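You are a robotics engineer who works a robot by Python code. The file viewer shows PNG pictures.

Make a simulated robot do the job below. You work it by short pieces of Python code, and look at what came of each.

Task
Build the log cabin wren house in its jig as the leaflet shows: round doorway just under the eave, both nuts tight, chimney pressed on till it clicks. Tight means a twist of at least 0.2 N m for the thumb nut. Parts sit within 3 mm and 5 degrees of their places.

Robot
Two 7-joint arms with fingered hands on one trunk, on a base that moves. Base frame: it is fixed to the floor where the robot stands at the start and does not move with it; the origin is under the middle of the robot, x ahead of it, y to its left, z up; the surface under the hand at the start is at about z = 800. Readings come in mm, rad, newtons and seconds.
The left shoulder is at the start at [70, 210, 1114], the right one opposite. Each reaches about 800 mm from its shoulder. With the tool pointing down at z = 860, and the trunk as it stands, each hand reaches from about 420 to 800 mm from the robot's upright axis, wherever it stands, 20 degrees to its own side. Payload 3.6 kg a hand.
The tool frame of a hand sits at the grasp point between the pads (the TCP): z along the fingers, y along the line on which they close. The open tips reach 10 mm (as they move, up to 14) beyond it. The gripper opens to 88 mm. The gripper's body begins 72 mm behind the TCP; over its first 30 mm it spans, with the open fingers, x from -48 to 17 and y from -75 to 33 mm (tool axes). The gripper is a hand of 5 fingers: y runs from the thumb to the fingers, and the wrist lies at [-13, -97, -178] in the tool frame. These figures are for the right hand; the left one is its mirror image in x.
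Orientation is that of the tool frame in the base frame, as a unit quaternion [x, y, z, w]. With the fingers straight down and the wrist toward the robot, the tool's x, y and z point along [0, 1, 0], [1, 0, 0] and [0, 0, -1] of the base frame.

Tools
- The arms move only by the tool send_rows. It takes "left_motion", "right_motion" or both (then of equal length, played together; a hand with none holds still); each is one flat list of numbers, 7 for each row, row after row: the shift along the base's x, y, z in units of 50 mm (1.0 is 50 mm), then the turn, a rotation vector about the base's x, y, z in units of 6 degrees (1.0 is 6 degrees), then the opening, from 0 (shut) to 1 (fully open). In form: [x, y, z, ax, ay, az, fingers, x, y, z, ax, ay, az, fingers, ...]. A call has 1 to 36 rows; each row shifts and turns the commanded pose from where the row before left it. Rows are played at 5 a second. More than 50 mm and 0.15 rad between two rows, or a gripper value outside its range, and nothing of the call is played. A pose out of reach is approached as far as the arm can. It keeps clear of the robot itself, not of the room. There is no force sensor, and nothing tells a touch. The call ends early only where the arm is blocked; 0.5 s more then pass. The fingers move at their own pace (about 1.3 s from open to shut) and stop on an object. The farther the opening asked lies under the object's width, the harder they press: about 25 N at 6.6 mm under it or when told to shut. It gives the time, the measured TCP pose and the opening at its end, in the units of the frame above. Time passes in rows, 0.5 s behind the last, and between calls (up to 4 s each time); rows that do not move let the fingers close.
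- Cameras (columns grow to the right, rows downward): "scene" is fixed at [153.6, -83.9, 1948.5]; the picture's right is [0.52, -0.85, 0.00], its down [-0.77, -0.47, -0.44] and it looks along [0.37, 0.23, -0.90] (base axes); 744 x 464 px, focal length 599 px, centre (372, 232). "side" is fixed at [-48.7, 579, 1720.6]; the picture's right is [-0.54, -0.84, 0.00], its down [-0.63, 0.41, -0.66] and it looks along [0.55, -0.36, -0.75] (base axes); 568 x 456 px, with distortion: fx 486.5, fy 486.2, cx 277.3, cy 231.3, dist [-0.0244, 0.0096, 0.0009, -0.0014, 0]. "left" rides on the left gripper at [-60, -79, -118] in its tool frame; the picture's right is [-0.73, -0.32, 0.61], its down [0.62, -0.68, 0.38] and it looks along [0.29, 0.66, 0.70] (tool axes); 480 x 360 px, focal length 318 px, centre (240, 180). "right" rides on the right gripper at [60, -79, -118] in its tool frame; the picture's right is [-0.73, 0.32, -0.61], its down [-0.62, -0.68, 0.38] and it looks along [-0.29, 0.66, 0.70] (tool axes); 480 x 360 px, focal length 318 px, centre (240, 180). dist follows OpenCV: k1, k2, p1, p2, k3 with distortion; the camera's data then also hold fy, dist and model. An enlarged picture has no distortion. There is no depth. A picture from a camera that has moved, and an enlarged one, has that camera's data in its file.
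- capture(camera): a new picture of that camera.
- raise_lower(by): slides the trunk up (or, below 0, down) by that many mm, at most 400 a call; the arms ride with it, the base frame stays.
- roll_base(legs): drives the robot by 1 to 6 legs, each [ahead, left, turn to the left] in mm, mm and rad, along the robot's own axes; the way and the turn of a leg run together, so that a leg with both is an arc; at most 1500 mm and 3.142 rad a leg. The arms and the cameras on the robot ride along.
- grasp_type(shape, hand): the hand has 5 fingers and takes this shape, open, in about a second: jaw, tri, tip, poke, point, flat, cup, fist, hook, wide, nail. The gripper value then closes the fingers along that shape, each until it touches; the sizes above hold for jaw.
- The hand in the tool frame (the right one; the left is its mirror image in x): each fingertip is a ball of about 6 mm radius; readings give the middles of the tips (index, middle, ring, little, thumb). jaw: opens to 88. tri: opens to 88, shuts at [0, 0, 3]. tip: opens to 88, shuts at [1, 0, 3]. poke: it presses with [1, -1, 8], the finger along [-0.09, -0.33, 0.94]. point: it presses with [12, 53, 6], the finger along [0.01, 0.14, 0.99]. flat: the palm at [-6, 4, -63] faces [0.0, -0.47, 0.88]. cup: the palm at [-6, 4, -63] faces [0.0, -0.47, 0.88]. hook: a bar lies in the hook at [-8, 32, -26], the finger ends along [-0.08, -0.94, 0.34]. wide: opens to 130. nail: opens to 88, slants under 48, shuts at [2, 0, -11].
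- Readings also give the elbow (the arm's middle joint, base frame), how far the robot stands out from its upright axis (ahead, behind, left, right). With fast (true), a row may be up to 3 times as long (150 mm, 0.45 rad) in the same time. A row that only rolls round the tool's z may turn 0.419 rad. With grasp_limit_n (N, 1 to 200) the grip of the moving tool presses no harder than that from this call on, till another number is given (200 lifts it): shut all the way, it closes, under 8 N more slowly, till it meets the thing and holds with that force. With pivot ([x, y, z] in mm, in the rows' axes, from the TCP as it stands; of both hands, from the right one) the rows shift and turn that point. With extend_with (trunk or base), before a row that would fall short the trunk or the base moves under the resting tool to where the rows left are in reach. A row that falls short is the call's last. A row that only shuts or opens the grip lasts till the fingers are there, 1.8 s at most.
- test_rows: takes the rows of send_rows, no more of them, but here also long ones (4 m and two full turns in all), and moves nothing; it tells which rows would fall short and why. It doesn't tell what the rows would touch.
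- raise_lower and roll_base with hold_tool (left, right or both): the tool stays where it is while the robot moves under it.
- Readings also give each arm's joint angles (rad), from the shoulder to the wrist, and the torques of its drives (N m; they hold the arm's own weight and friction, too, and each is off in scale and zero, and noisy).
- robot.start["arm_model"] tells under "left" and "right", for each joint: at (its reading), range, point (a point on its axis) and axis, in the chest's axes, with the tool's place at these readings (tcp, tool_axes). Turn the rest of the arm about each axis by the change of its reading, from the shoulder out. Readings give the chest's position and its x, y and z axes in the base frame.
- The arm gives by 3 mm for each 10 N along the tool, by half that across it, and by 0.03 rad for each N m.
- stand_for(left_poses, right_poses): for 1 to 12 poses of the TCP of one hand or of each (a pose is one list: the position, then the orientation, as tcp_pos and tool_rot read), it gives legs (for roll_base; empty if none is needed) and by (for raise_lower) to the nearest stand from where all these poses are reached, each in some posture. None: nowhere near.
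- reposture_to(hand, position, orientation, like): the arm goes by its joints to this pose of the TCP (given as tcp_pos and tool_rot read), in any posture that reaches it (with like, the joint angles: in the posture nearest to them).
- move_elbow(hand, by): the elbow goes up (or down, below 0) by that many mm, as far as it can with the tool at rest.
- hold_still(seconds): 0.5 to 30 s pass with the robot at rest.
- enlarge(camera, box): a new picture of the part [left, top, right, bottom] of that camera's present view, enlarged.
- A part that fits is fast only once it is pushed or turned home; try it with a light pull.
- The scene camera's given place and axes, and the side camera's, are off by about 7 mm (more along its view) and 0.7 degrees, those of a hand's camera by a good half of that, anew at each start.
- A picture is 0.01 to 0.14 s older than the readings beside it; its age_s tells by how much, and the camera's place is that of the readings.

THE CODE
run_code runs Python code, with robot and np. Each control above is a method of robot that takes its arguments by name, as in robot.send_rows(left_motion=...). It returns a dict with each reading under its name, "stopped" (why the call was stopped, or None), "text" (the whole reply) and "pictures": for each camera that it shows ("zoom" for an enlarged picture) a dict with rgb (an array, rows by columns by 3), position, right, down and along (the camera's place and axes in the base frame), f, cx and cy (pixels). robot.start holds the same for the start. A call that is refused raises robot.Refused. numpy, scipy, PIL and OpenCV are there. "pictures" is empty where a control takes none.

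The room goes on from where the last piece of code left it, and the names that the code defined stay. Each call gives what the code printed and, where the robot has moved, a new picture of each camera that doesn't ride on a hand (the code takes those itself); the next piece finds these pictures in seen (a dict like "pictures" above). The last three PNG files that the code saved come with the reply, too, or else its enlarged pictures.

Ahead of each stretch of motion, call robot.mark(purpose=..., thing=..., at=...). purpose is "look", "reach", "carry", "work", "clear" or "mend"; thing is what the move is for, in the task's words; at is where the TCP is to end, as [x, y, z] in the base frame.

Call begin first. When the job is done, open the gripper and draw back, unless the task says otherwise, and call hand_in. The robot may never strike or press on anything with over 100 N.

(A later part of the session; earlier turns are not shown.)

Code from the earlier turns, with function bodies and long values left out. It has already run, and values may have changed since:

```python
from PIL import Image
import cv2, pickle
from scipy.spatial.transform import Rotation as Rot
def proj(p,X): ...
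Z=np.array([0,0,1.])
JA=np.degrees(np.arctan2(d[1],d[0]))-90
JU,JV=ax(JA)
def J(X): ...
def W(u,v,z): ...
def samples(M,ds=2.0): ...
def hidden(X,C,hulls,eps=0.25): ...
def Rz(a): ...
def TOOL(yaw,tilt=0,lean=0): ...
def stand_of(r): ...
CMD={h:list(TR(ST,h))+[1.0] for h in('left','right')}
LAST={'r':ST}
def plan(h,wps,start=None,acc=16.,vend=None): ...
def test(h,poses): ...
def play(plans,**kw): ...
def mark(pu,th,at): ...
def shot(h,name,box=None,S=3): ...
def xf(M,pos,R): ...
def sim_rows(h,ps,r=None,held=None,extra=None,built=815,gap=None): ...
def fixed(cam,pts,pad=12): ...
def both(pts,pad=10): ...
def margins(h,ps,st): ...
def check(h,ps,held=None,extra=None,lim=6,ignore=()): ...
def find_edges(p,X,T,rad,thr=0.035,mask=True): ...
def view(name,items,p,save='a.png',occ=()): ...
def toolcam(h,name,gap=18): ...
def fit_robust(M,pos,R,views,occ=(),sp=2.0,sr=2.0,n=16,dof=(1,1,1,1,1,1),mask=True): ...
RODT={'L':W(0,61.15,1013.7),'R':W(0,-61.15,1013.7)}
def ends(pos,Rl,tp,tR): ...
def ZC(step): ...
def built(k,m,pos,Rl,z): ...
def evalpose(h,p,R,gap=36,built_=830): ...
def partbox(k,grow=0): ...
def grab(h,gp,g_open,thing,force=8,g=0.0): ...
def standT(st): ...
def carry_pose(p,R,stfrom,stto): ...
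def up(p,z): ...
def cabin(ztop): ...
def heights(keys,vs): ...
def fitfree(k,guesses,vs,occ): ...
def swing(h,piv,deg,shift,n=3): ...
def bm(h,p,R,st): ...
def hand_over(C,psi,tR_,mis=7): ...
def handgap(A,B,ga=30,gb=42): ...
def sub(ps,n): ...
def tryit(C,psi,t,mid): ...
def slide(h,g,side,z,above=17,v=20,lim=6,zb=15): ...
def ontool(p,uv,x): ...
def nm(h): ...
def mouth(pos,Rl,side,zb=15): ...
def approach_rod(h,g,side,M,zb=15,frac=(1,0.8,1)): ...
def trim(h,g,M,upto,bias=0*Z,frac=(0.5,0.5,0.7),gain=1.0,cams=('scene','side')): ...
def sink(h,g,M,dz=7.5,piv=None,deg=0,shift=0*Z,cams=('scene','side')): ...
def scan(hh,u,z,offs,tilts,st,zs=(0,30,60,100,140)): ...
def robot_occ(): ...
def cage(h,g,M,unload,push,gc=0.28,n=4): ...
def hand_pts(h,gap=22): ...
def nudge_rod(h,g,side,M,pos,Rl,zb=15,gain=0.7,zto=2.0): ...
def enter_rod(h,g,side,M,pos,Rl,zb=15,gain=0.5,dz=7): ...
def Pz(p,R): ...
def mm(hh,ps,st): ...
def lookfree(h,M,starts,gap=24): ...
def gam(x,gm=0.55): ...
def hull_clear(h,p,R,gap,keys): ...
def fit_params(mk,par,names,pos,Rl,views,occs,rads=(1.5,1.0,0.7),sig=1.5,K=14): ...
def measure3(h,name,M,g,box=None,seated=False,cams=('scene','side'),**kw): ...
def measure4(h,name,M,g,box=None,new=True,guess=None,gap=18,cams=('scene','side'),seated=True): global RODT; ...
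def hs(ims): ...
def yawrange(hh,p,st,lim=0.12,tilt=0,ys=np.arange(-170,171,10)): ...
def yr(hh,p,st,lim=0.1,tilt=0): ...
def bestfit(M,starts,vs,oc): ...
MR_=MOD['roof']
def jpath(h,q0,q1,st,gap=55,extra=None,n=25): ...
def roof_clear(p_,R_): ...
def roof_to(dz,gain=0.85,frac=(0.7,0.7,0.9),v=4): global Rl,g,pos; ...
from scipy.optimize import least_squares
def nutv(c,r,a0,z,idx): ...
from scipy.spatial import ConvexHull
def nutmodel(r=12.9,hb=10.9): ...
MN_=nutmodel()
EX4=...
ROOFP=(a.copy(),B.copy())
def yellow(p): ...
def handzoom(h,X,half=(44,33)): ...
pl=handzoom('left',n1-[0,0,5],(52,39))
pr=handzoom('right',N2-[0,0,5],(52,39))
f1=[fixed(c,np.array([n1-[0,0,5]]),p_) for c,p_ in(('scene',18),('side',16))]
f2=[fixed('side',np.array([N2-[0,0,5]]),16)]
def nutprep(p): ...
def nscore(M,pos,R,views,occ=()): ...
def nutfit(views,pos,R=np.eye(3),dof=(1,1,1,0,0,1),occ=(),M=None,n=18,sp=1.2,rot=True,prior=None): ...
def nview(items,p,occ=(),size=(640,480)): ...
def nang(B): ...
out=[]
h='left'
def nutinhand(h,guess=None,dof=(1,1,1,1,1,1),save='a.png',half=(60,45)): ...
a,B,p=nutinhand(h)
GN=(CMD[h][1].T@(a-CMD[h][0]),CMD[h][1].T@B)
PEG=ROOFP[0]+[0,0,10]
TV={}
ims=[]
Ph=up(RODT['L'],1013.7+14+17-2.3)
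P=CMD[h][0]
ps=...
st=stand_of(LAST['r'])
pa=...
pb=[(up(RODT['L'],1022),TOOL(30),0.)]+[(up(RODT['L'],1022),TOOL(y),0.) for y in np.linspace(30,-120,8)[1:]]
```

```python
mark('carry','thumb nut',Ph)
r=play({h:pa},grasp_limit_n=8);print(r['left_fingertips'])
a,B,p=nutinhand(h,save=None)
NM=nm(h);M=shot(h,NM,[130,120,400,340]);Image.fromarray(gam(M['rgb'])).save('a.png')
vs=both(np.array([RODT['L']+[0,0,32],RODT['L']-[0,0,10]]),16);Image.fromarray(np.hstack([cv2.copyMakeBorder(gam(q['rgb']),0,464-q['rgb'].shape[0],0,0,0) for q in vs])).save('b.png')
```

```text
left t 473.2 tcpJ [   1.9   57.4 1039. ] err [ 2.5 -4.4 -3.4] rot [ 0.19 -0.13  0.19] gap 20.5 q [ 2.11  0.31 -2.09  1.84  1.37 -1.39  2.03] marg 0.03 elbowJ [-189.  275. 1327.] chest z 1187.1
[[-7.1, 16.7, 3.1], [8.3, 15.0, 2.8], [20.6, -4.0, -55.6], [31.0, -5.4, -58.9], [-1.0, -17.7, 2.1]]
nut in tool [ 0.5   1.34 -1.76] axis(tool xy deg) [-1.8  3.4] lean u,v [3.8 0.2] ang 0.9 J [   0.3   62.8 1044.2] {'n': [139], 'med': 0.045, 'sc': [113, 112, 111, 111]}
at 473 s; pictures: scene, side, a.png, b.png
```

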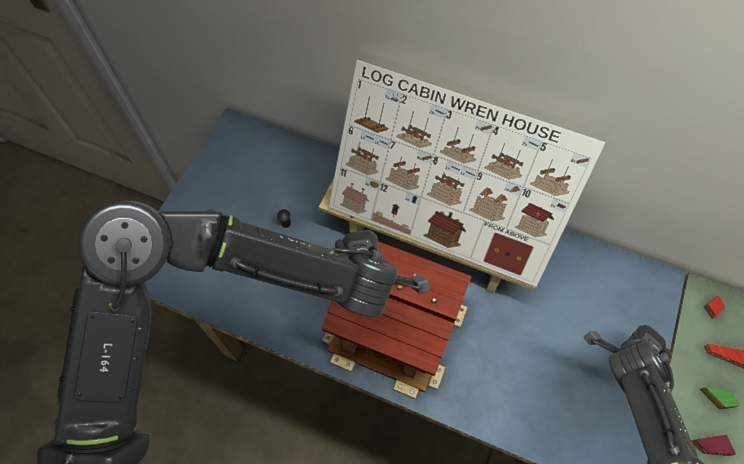

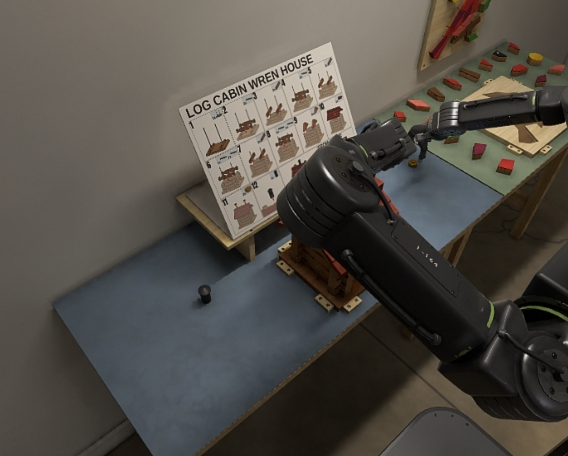

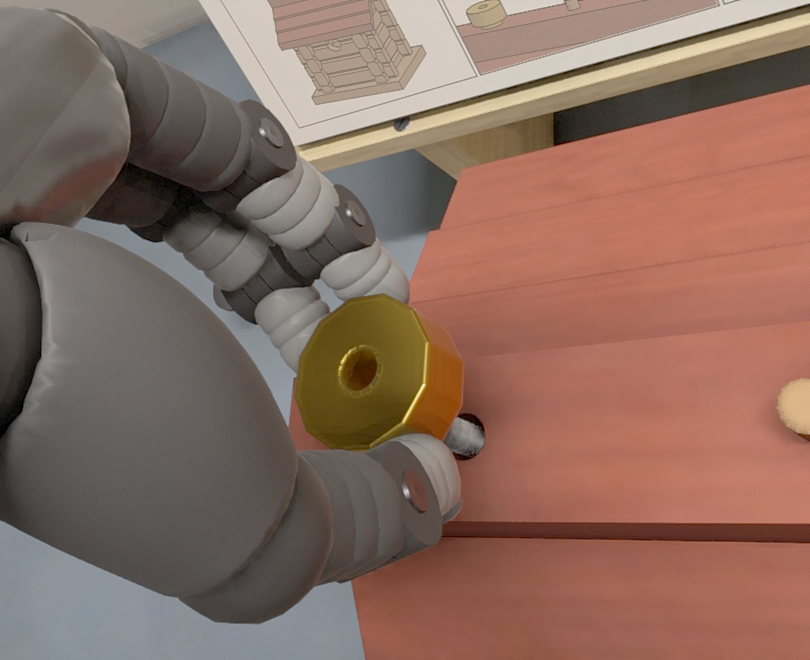

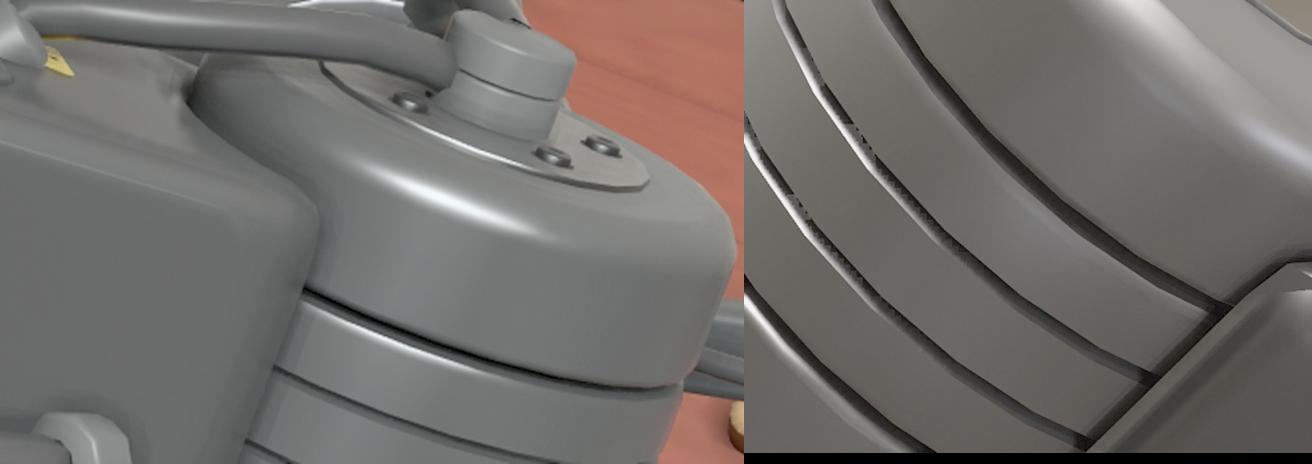

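```python
def roofcam(h,box=None,save='a.png',gap=22,extra=(),dof=None,S=3):
    name=nm(h);shot(h,name,box or ([130,60,480,360] if h=='left' else [0,60,350,360]),S=S);p=toolcam(h,name,gap)
    occ=[]
    for M,a,B in extra: occ+=[x-[0,0,0,1.0] for x in xf(M,a,B)['H']]
    g0=ROOFP[0]+DOFF.get(h,np.zeros(3))
    pos,Rl,info=fit_robust(MR_,g0,ROOFP[1],[p],occ=occ,sp=2.5,n=10)
    DOFF[h]=pos-ROOFP[0];Rr=Rl@ROOFP[1].T
    T=lambda X:pos+Rr@(X-ROOFP[0])
    print('roof seen off by',(Rz(JA).T@(pos-ROOFP[0])).round(2),'rot',np.degrees(Rz(JA).T@Rot.from_matrix(Rr).as_rotvec()).round(2),info)
    if save: view('',[(MR_,pos,Rl)]+list(extra),p,save,occ)
    return T,Rr,p
DOFF={}
T,Rr,pp=roofcam(h,extra=[(MN_,a,B)])
tip=T(RODT['L']);print('nut bottom off tip',(Rz(JA).T@(a-14*B[:,2]-tip)).round(2),'lean',np.degrees(Rz(JA).T@Rr.T@B[:,2]).round(1))
im=nview([(MN_,a,B)],p,size=(960,720))
for X in (tip,T(up(RODT['L'],1004))): uv=proj(p,X)[0]*2;cv2.drawMarker(im,(int(uv[0]),int(uv[1])),(0,255,0),cv2.MARKER_CROSS,14,1)
Image.fromarray(im).save('b.png')
```

```text
roof seen off by [-1.55  4.77  1.3 ] rot [0.01 0.14 0.  ] {'n': [597], 'med': 0.079, 'scores': [435, 435, 435, 435]}
nut bottom off tip [ 1.5  -3.71 15.18] lean [ 3.7  0.2 57.2]
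at 473 s; pictures: a.png, b.png
```

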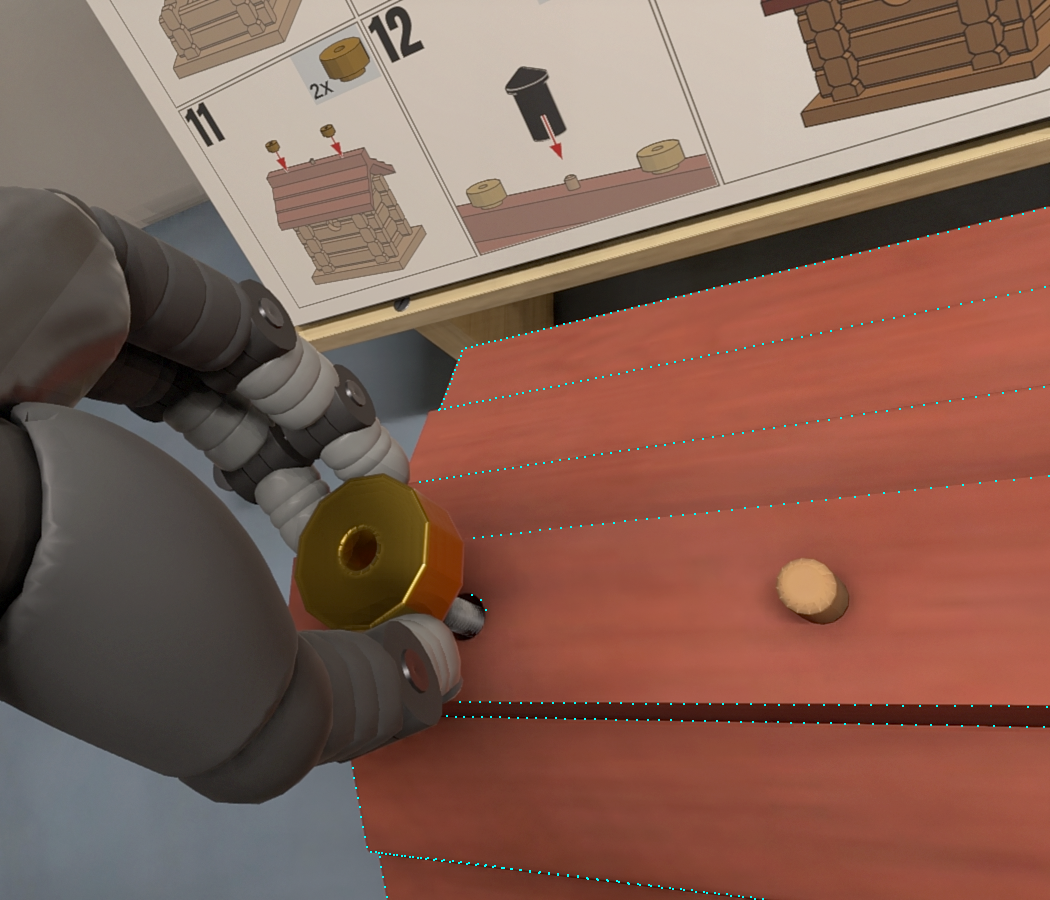

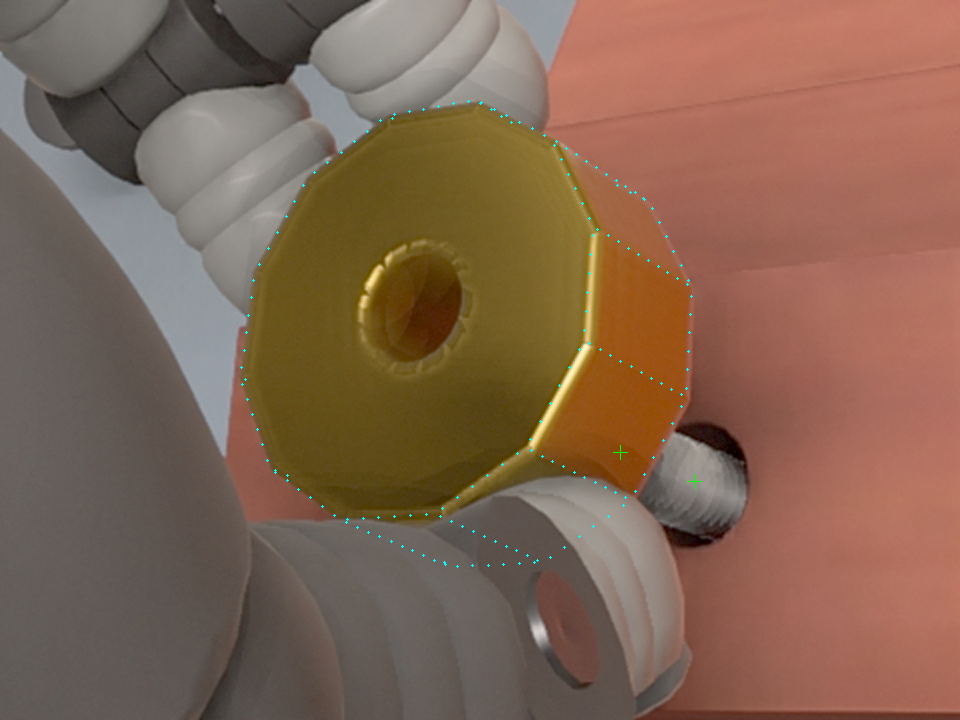

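```python
for nm_,vs,(a0,B0) in (('scene',f1[:1],out[2][:2]),('side',f2,out[3][:2])):
    p_=vs[0];a1,B1=a0,B0
    for it,rad in enumerate((0.9,0.6,0.5)):
        X0,T0=samples(MN_,0.6);vis=~hidden(X0,B1.T@(p_['position']-a1),MN_['H']);X0,T0=X0[vis],T0[vis]
        q,n,ok,w,sc=find_edges(p_,a1+X0@B1.T,T0@B1.T,rad)
        # silhouette edges only
        uv=proj(p_,a1+X0@B1.T);hull=ConvexHull(proj(p_,a1+MN_['V']@B1.T)).equations;sil=(uv@hull[:,:2].T+hull[:,2]).max(1)>-0.5;ok&=sil
        f=lambda x:w[ok]*((proj(p_,a1+[x[0],x[1],0]+(X0[ok]*[x[2],x[2],x[3]])@B1.T)-q[ok])*n[ok]).sum(1)/sc
        s=least_squares(f,[0,0,1,1],loss='cauchy',f_scale=0.1)
    print(nm_,s.x,'r',12.9*s.x[2],'hb',10.9*s.x[3],ok.sum(),np.median(abs(s.fun)))
# tilt bias of the fit: the nuts lying on the table
for nm_,p_,o in(('L',pl,out[0]),('R',pr,out[1])):
    a2,B2,info=nutfit([p_],o[0],o[1],dof=(1,1,1,1,1,1),rot=False);Rt=TOOL(-45 if nm_=='L' else -25);print(nm_,np.degrees(Rt.T@B2[:,2]).round(1),J(a2).round(1),info)
```

```text
scene [-0.235 -0.093  1.014  0.933] r 13.085348299426608 hb 10.174921125618997 164 0.035924132655968305
side [ 0.096 -0.063  0.996  1.017] r 12.84769906234104 hb 11.085587078934806 182 0.05206890482083315
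L [  0.9   1.5 -57.3] [-98.1 175.1 815.3] {'n': [233], 'med': 0.058, 'sc': [172, 171, 171, 171]}
R [ -1.5   1.4 -57.3] [ 102.7 -420.4  814.5] {'n': [226], 'med': 0.065, 'sc': [162, 157, 157, 157]}
at 473 s; pictures: none, as the robot has not moved
```

```python
MN_=nutmodel(12.93,10.95)
TB={'left':np.array([0.9,1.5]),'right':np.array([-1.5,1.4])}
def nutaxis(h,B):
    R=CMD[h][1];t=R.T@B[:,2];t[:2]-=np.radians(TB[h]);t/=np.linalg.norm(t);return R@t
def nutstate(h,k,roof=True):
    a,B,p=nutinhand(h,save=None)
    T,Rr,pp=roofcam(h,extra=[(MN_,a,B)]);tip=T(RODT[k]);ax=nutaxis(h,B);bot=a-14*ax
    print('  >> nut bottom off tip',(Rz(JA).T@(bot-tip)).round(2),'lean',np.degrees(Rz(JA).T@Rr.T@ax)[:2].round(1),'top above ridge %.2f'%((a-tip)[2]+9.7),'ang %.1f'%nang(B))
    im=nview([(MN_,a,B)],p,size=(960,720))
    for X in (tip,T(up(RODT[k],1004))): uv=proj(p,X)[0]*2;cv2.drawMarker(im,(int(uv[0]),int(uv[1])),(0,255,0),cv2.MARKER_CROSS,14,1)
    Image.fromarray(im).save('b.png');return dict(a=a,B=B,ax=ax,bot=bot,tip=tip,Rr=Rr,p=p)
def nutaim(h,s,dz,gl=0.9,gp=1.0):
    P,R=CMD[h][:2];up_=s['Rr']@Z;Tn=Rot.from_rotvec(gl*np.cross(s['ax'],up_)).as_matrix()
    d=s['tip']+dz*up_-s['bot'];d[:2]*=gp
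    return s['bot']+d+Tn@(P-s['bot']),Tn@R
a,B,info=nutfit([p],a,B,dof=(1,1,1,1,1,1),rot=False);ax=nutaxis(h,B);s=dict(a=a,B=B,ax=ax,bot=a-14*ax,tip=tip,Rr=Rr)
print((Rz(JA).T@(s['bot']-tip)).round(2),np.degrees(Rz(JA).T@ax).round(1))
Pn,Rn=nutaim(h,s,3.0,gp=0.9);ps=plan(h,[dict(p=Pn,R=Rn,v=8)],acc=5);print(test(h,ps))
mark('carry','thumb nut',Pn);r=play({h:ps},grasp_limit_n=8)
s=nutstate(h,'L')
```

```text
[ 1.82 -3.08 14.86] [ 3.  -1.4 57.2]
every row is in reach
left t 474.4 tcpJ [  -1.2   60.6 1027.8] err [ 1.6 -4.1 -2.7] rot [0.25 0.04 0.19] gap 19.8 q [ 2.18  0.27 -2.22  1.9   1.37 -1.25  2.14] marg 0.16 elbowJ [-200.  265. 1347.] chest z 1187.3
nut in tool [ 1.38  1.   -1.35] axis(tool xy deg) [-2.3  2.8] lean u,v [1.  0.7] ang 29.5 J [  -2.6   66.5 1031.9] {'n': [143], 'med': 0.05, 'sc': [108, 108, 108, 108]}
roof seen off by [-2.21  4.96  1.26] rot [ 0.03  0.19 -0.03] {'n': [570], 'med': 0.054, 'scores': [419, 419, 419, 419]}
  >> nut bottom off tip [0.04 0.02 2.87] lean [-0.  -0.8] top above ridge 26.57 ang 29.5
at 474 s; pictures: scene, side, a.png, b.png
```

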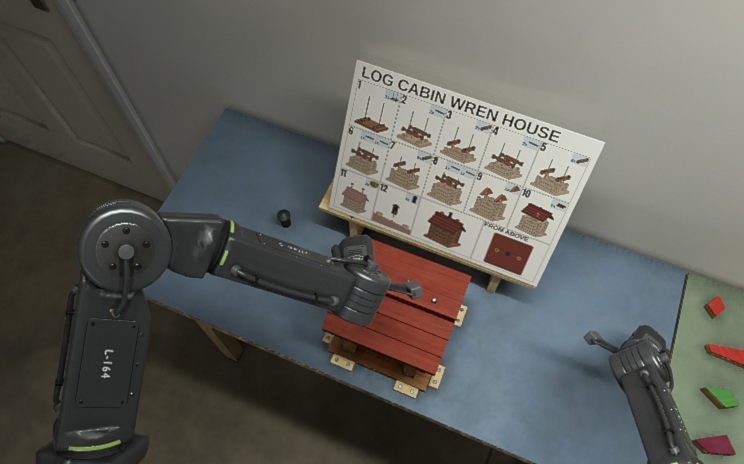

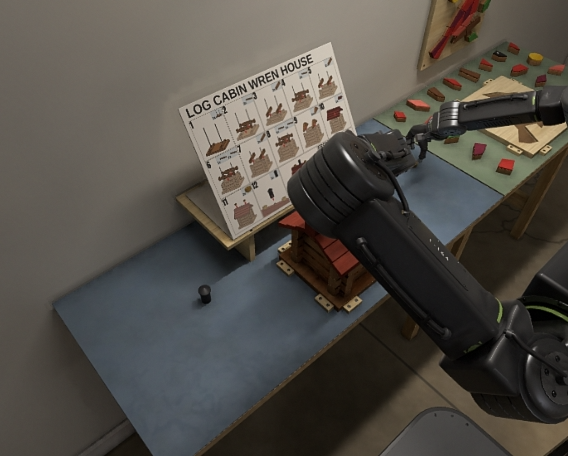

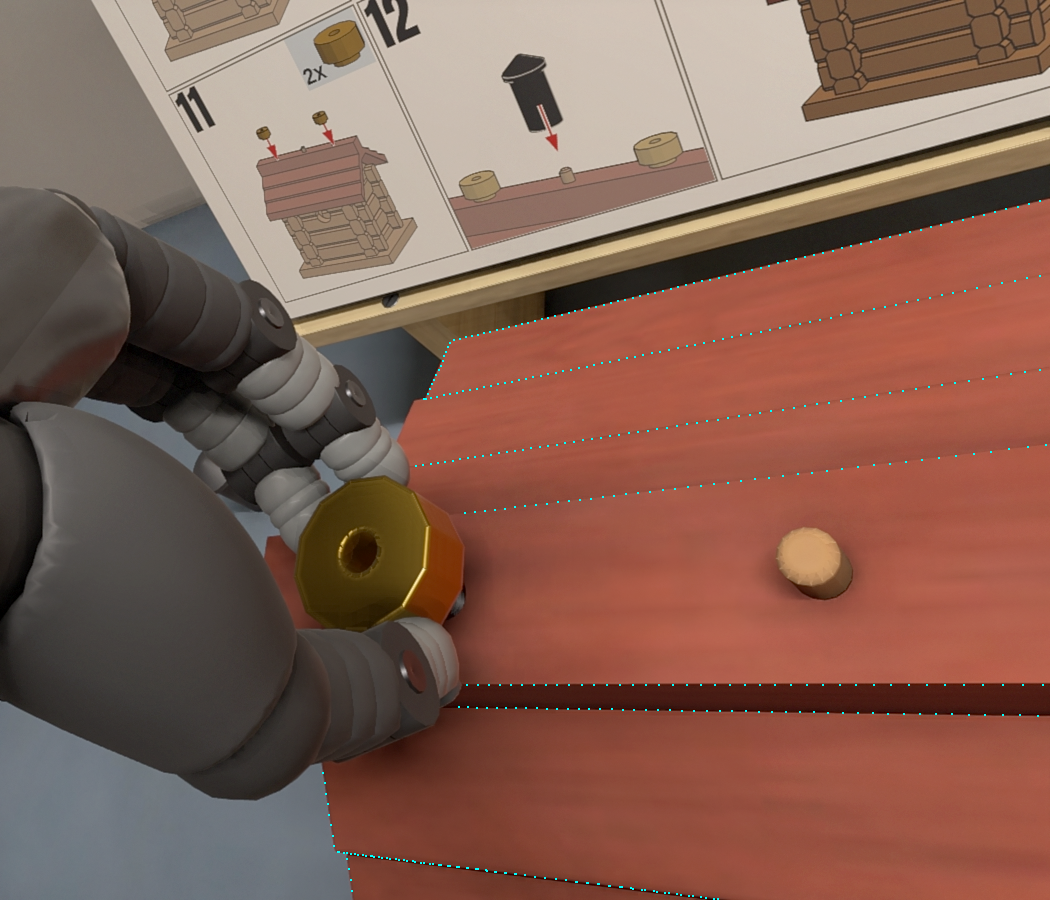

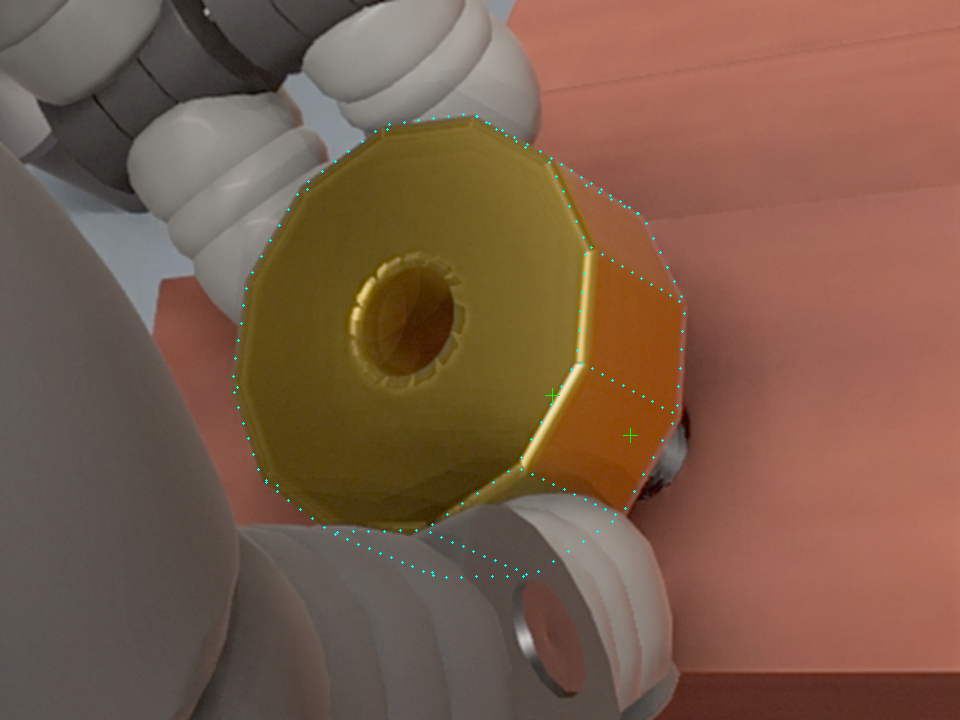

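```python
P,R=CMD[h][:2];tq0=np.array(LAST['r']['left_joint torques'])
Pn=P-[0,0,6.0];mark('carry','thumb nut',Pn);r=play({h:plan(h,[dict(p=Pn,v=3)],acc=3)},grasp_limit_n=8)
print((np.array(r['left_joint torques'])-tq0).round(2))
s=nutstate(h,'L')
```

```text
left t 475.5 tcpJ [  -1.8   61.6 1022.4] err [ 0.9 -3.1 -2.1] rot [0.25 0.04 0.19] gap 19.7 q [ 2.17  0.26 -2.22  1.9   1.35 -1.25  2.15] marg 0.16 elbowJ [-198.  264. 1342.] chest z 1187.3
[-0.26  0.14  0.35 -0.28 -0.06 -0.26 -0.05]
nut in tool [ 1.32  0.71 -1.41] axis(tool xy deg) [-1.9  2.9] lean u,v [0.9 1.1] ang 29.6 J [  -2.9   66.3 1025.9] {'n': [139], 'med': 0.056, 'sc': [106, 106, 106, 106]}
roof seen off by [-2.1   4.64  1.19] rot [-0.03  0.18 -0.01] {'n': [565], 'med': 0.05, 'scores': [411, 410, 409, 408]}
  >> nut bottom off tip [-0.25  0.04 -2.93] lean [-0.1 -0.5] top above ridge 20.77 ang 29.6
at 475 s; pictures: scene, side, a.png, b.png
```

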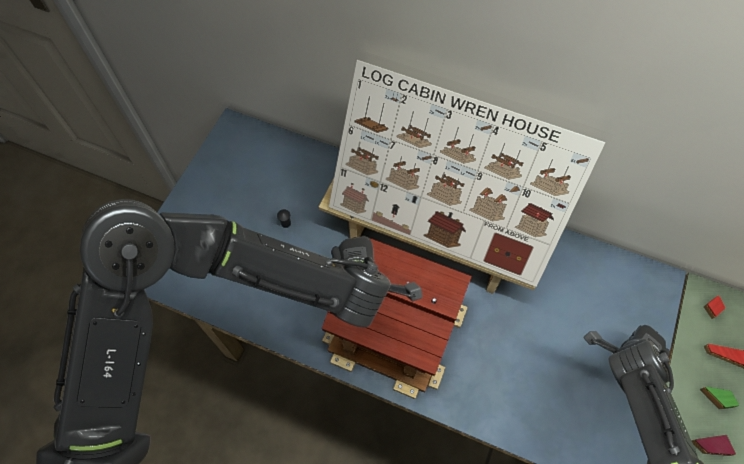

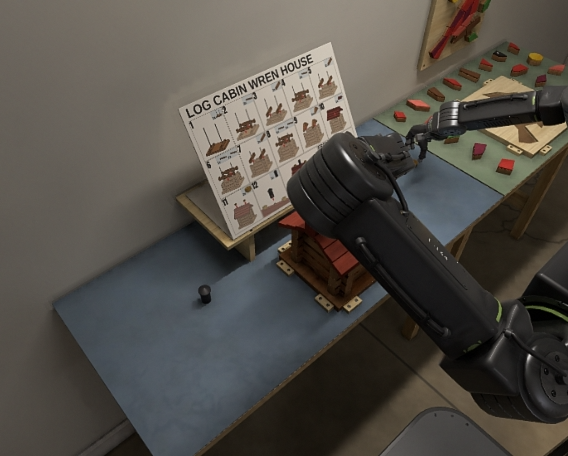

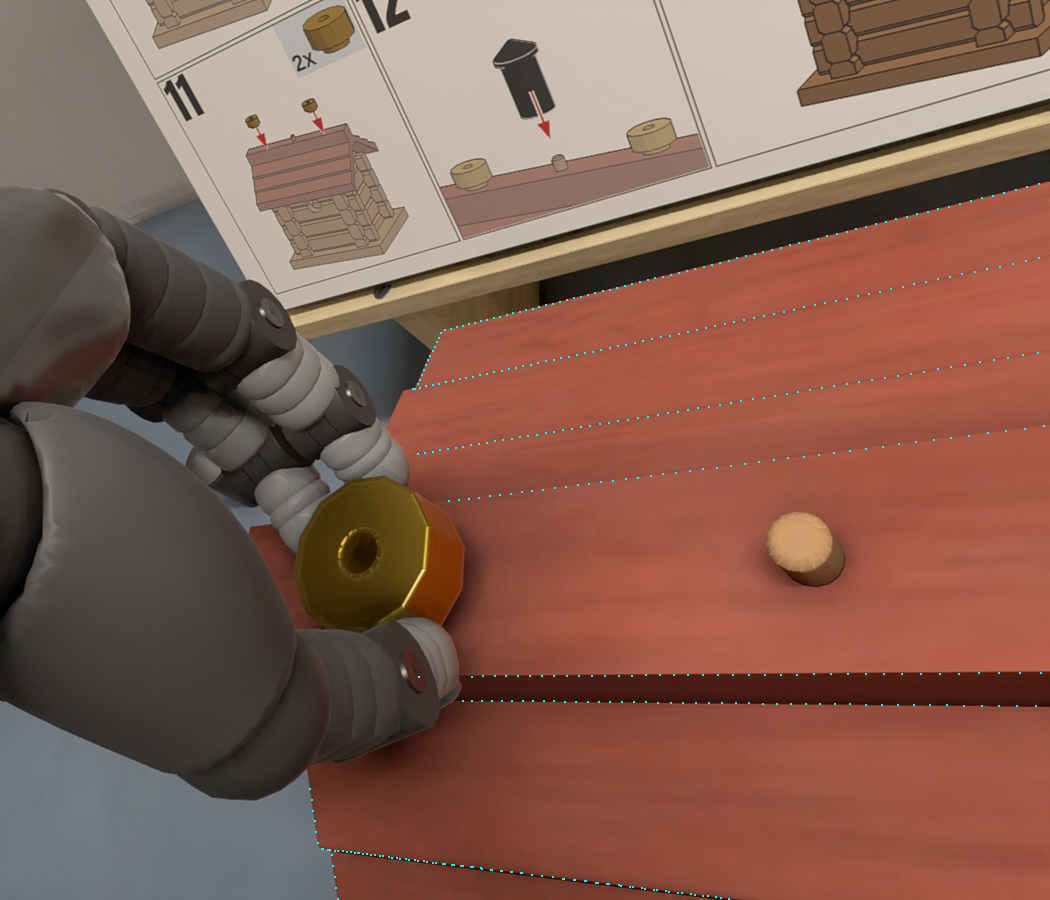

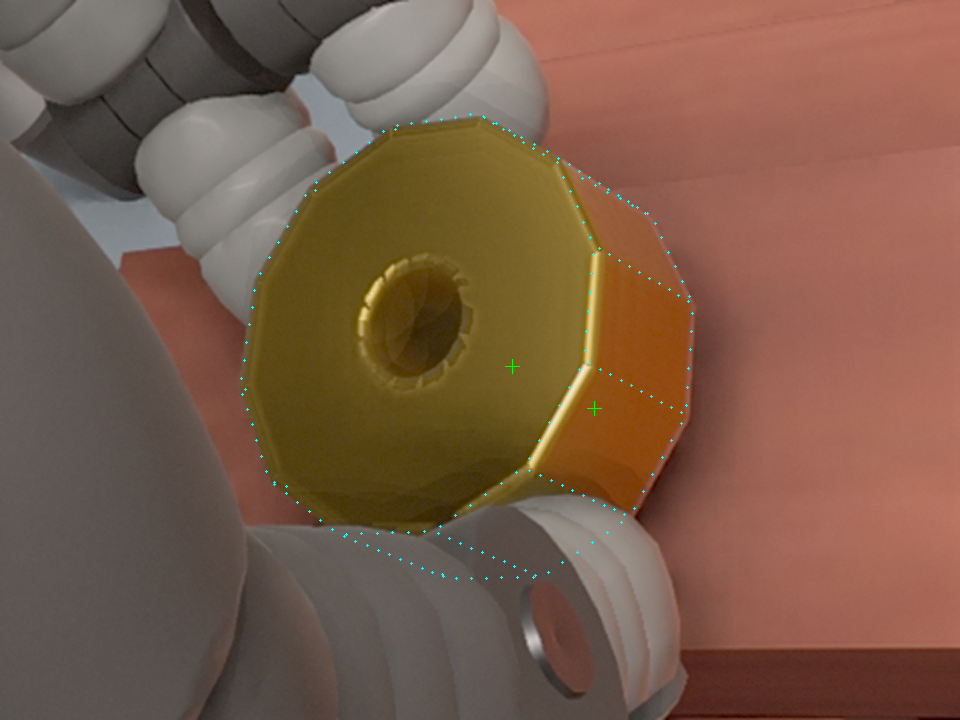

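```python
P,R=CMD[h][:2];tq0=np.array(LAST['r']['left_joint torques'])
Pn=P-[0,0,3.5]+0.15*JU;mark('carry','thumb nut',Pn);r=play({h:plan(h,[dict(p=Pn,v=2.5)],acc=3)},grasp_limit_n=8)
print((np.array(r['left_joint torques'])-tq0).round(2))
s=nutstate(h,'L')
```

```text
left t 476.3 tcpJ [  -0.7   59.7 1021.4] err [ 1.9 -5.1  0.4] rot [ 0.18 -0.05  0.29] gap 20.0 q [ 2.17  0.26 -2.22  1.9   1.35 -1.25  2.15] marg 0.17 elbowJ [-196.  265. 1343.] chest z 1187.7
[-2.65 -0.34 -1.49  0.32  0.16  0.4  -0.03]
nut in tool [ 1.48  1.32 -1.6 ] axis(tool xy deg) [-1.4  3.4] lean u,v [1.1 1.8] ang 29.1 J [  -2.3   66.7 1022.6] {'n': [144], 'med': 0.054, 'sc': [111, 111, 111, 110]}
roof seen off by [-1.72  3.66 -0.16] rot [0.24 0.16 0.17] {'n': [558], 'med': 0.052, 'scores': [402, 402, 401, 401]}
  >> nut bottom off tip [ 0.11  1.35 -5.18] lean [0.1 0.5] top above ridge 18.52 ang 29.1
at 476 s; pictures: scene, side, a.png, b.png
```

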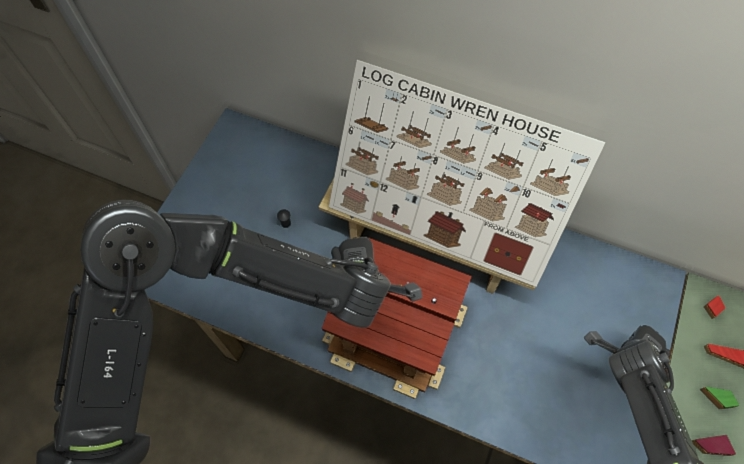

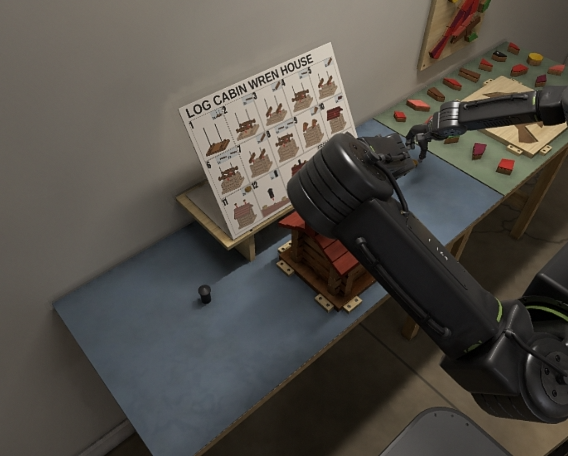

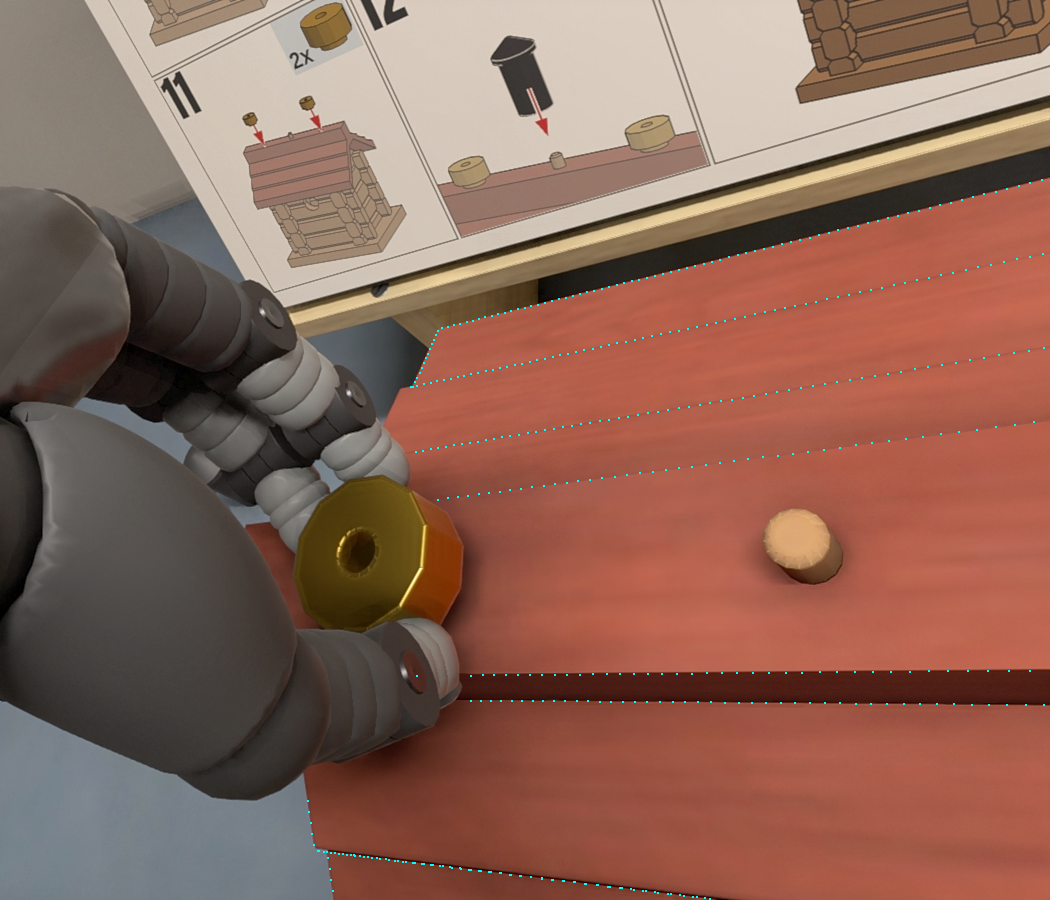

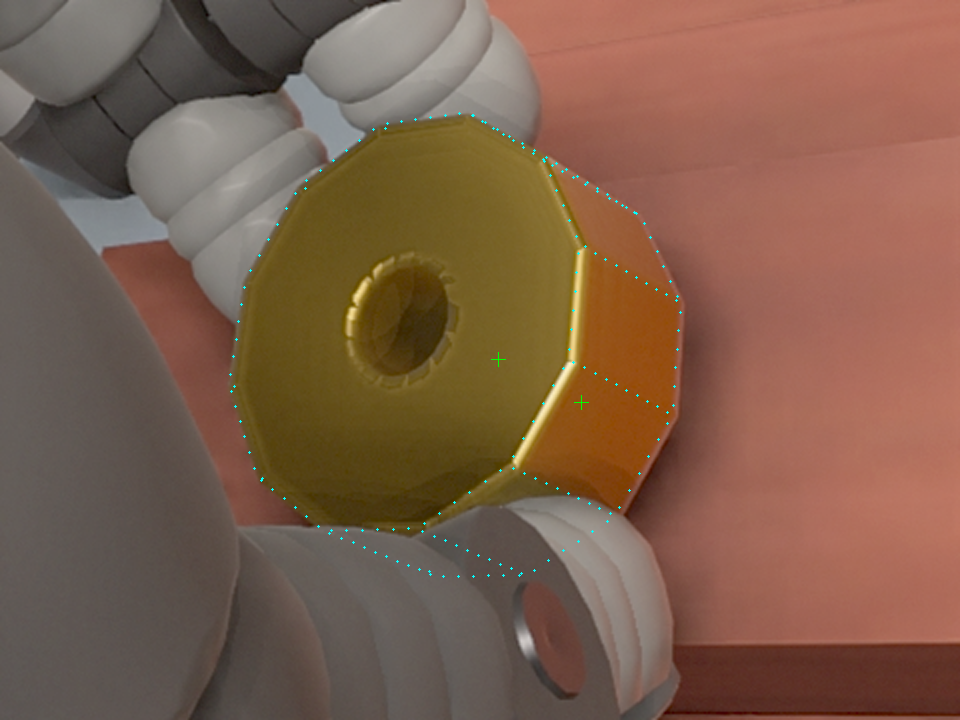

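```python
print(r['left_fingertips'])
def circ(ft):
    A,B_,C=np.array(ft)[[0,1,4],:2];return np.linalg.solve(2*np.array([B_-A,C-A]),[B_@B_-A@A,C@C-A@A])
print(circ(r['left_fingertips']))
def turn_rows(P,R,g,piv,ang,feed=0.,step=8.,shift=np.zeros(3)):
    n=int(np.ceil(abs(ang)/step));o=[]
    for i in range(1,n+1):
        t=i/n;Tn=Rz(ang*t);o.append((piv+Tn@(P-piv)-[0,0,feed*t]+shift*t,Tn@R,g))
    return o
P,R=CMD[h][:2];PIV=P+R@np.array([0.4,0.6,-1.4]);LOG=[]
ps=turn_rows(P,R,0.,PIV,-60,0.25);print(test(h,ps))
mark('work','thumb nut',ps[-1][0]);r=play({h:ps},grasp_limit_n=8);print(r['left_fingertips'],circ(r['left_fingertips']).round(1),r['left_joint torques'])
s=nutstate(h,'L')
```

```text
[[-7.1, 15.2, 3.1], [8.3, 15.0, 2.8], [20.6, -4.0, -55.6], [31.0, -5.4, -58.9], [-1.2, -18.1, 2.7]]
[ 0.396 -0.645]
every row is in reach
left t 478.4 tcpJ [  -0.6   61.6 1020.4] err [ 2.4 -3.8 -0.4] rot [ 0.01 -0.03  0.27] gap 20.3 q [ 2.1   0.62 -2.19  1.96  1.29 -0.65  1.02] marg 0.38 elbowJ [-218.  363. 1307.] chest z 1186.3
[[-8.1, 16.5, 3.6], [8.9, 15.2, 3.4], [20.6, -4.0, -55.6], [31.0, -5.4, -58.9], [-0.3, -16.0, 2.6]] [-0.7  1.1] [10.96, -0.66, 5.76, -0.78, 0.1, 0.24, -0.06]
nut in tool [ 0.19  1.59 -2.15] axis(tool xy deg) [-1.2  2. ] lean u,v [1.  0.7] ang 0.1 J [  -1.6   64.8 1023. ] {'n': [138], 'med': 0.083, 'sc': [105, 105, 104, 104]}
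roof seen off by [-0.96  2.99 -0.45] rot [ 0.03  0.26 -0.24] {'n': [801], 'med': 0.067, 'scores': [541, 541, 541, 540]}
  >> nut bottom off tip [-0.18 -0.06 -4.29] lean [-1.   0.7] top above ridge 19.40 ang 0.1
at 478 s; pictures: scene, side, a.png, b.png
```

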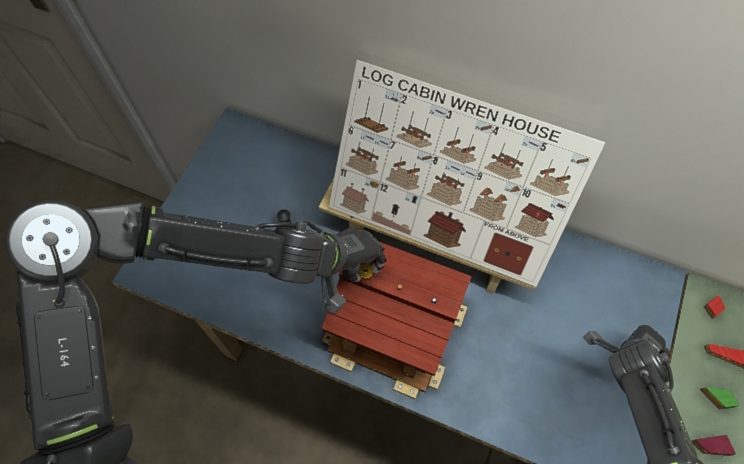

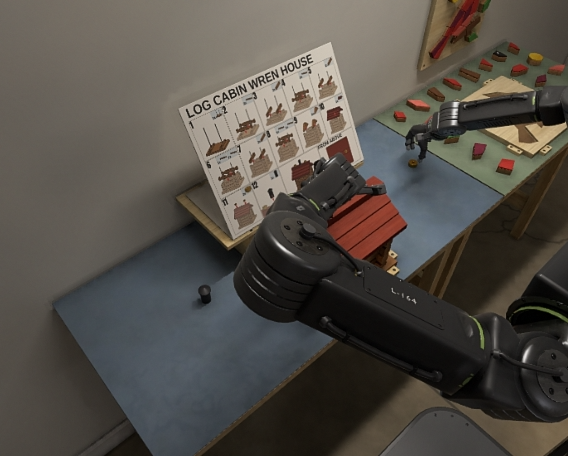

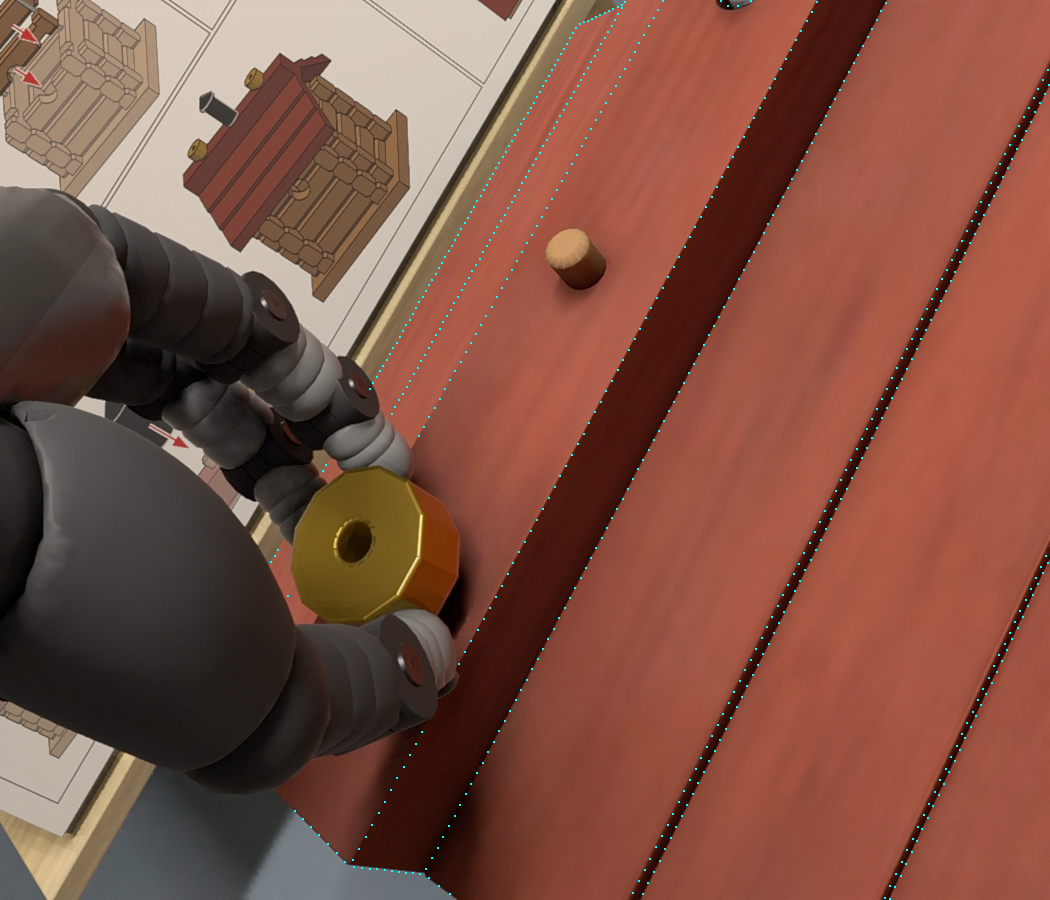

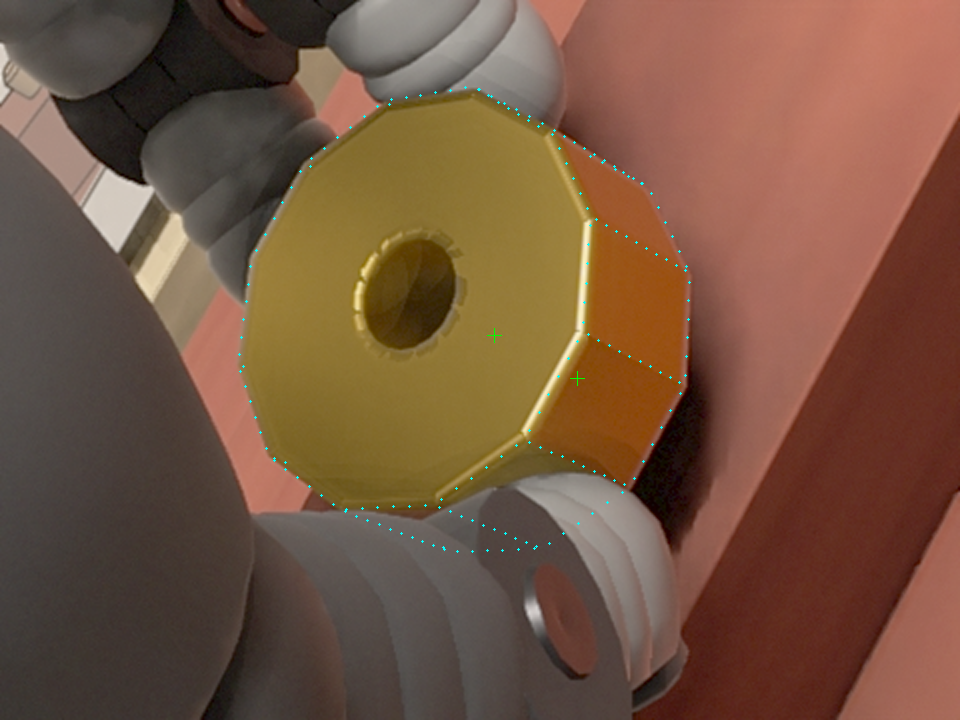

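```python
P,R=CMD[h][:2];sh=0.6*R[:,1]*[1,1,0]
ps=turn_rows(P,R,0.,PIV,-90,0.5,shift=sh);print(test(h,ps))
mark('work','thumb nut',ps[-1][0]);r=play({h:ps},grasp_limit_n=8);print(r['left_fingertips'],circ(r['left_fingertips']).round(1),r['left_joint torques'])
s=nutstate(h,'L')
def nutfixed(k,zg,cams=('scene','side'),save='c.png'):
    X=up(RODT[k],zg);vs=[fixed(c,np.array([X-[0,0,6]]),17) for c in cams]
    Image.fromarray(np.hstack([cv2.copyMakeBorder(gam(q['rgb']),0,464-q['rgb'].shape[0],0,0,0) for q in vs])).save(save);return vs
vs=nutfixed('L',1023)
```

```text
every row is in reach
left t 481.4 tcpJ [   0.2   60.2 1021.1] err [ 2.1 -5.6  0.8] rot [-0.36  0.15 -0.04] gap 19.7 q [ 1.67  0.46 -1.72  1.22  2.37 -1.41 -1.42] marg 0.00 elbowJ [-171.  315. 1212.] chest z 1187.0
[[-8.1, 16.5, 3.6], [8.2, 15.9, 4.1], [20.6, -4.0, -55.6], [31.0, -5.4, -58.9], [-0.3, -16.0, 2.6]] [-0.5  1.1] [16.52, 1.58, 5.55, -1.13, -0.27, -1.26, 0.07]
nut in tool [ 1.29  2.6  -3.02] axis(tool xy deg) [-1.1  2.6] lean u,v [ 0.6 -1.6] ang 0.7 J [  -2.    63.  1023.3] {'n': [171], 'med': 0.065, 'sc': [120, 111, 80, 75]}
roof seen off by [-0.74  0.69 -1.07] rot [0.1  0.24 0.09] {'n': [772], 'med': 0.094, 'scores': [670, 668, 668, 668]}
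  >> nut bottom off tip [-0.75  0.53 -3.41] lean [0.3 0.3] top above ridge 20.29 ang 0.7
at 481 s; pictures: scene, side, a.png, b.png, c.png
```

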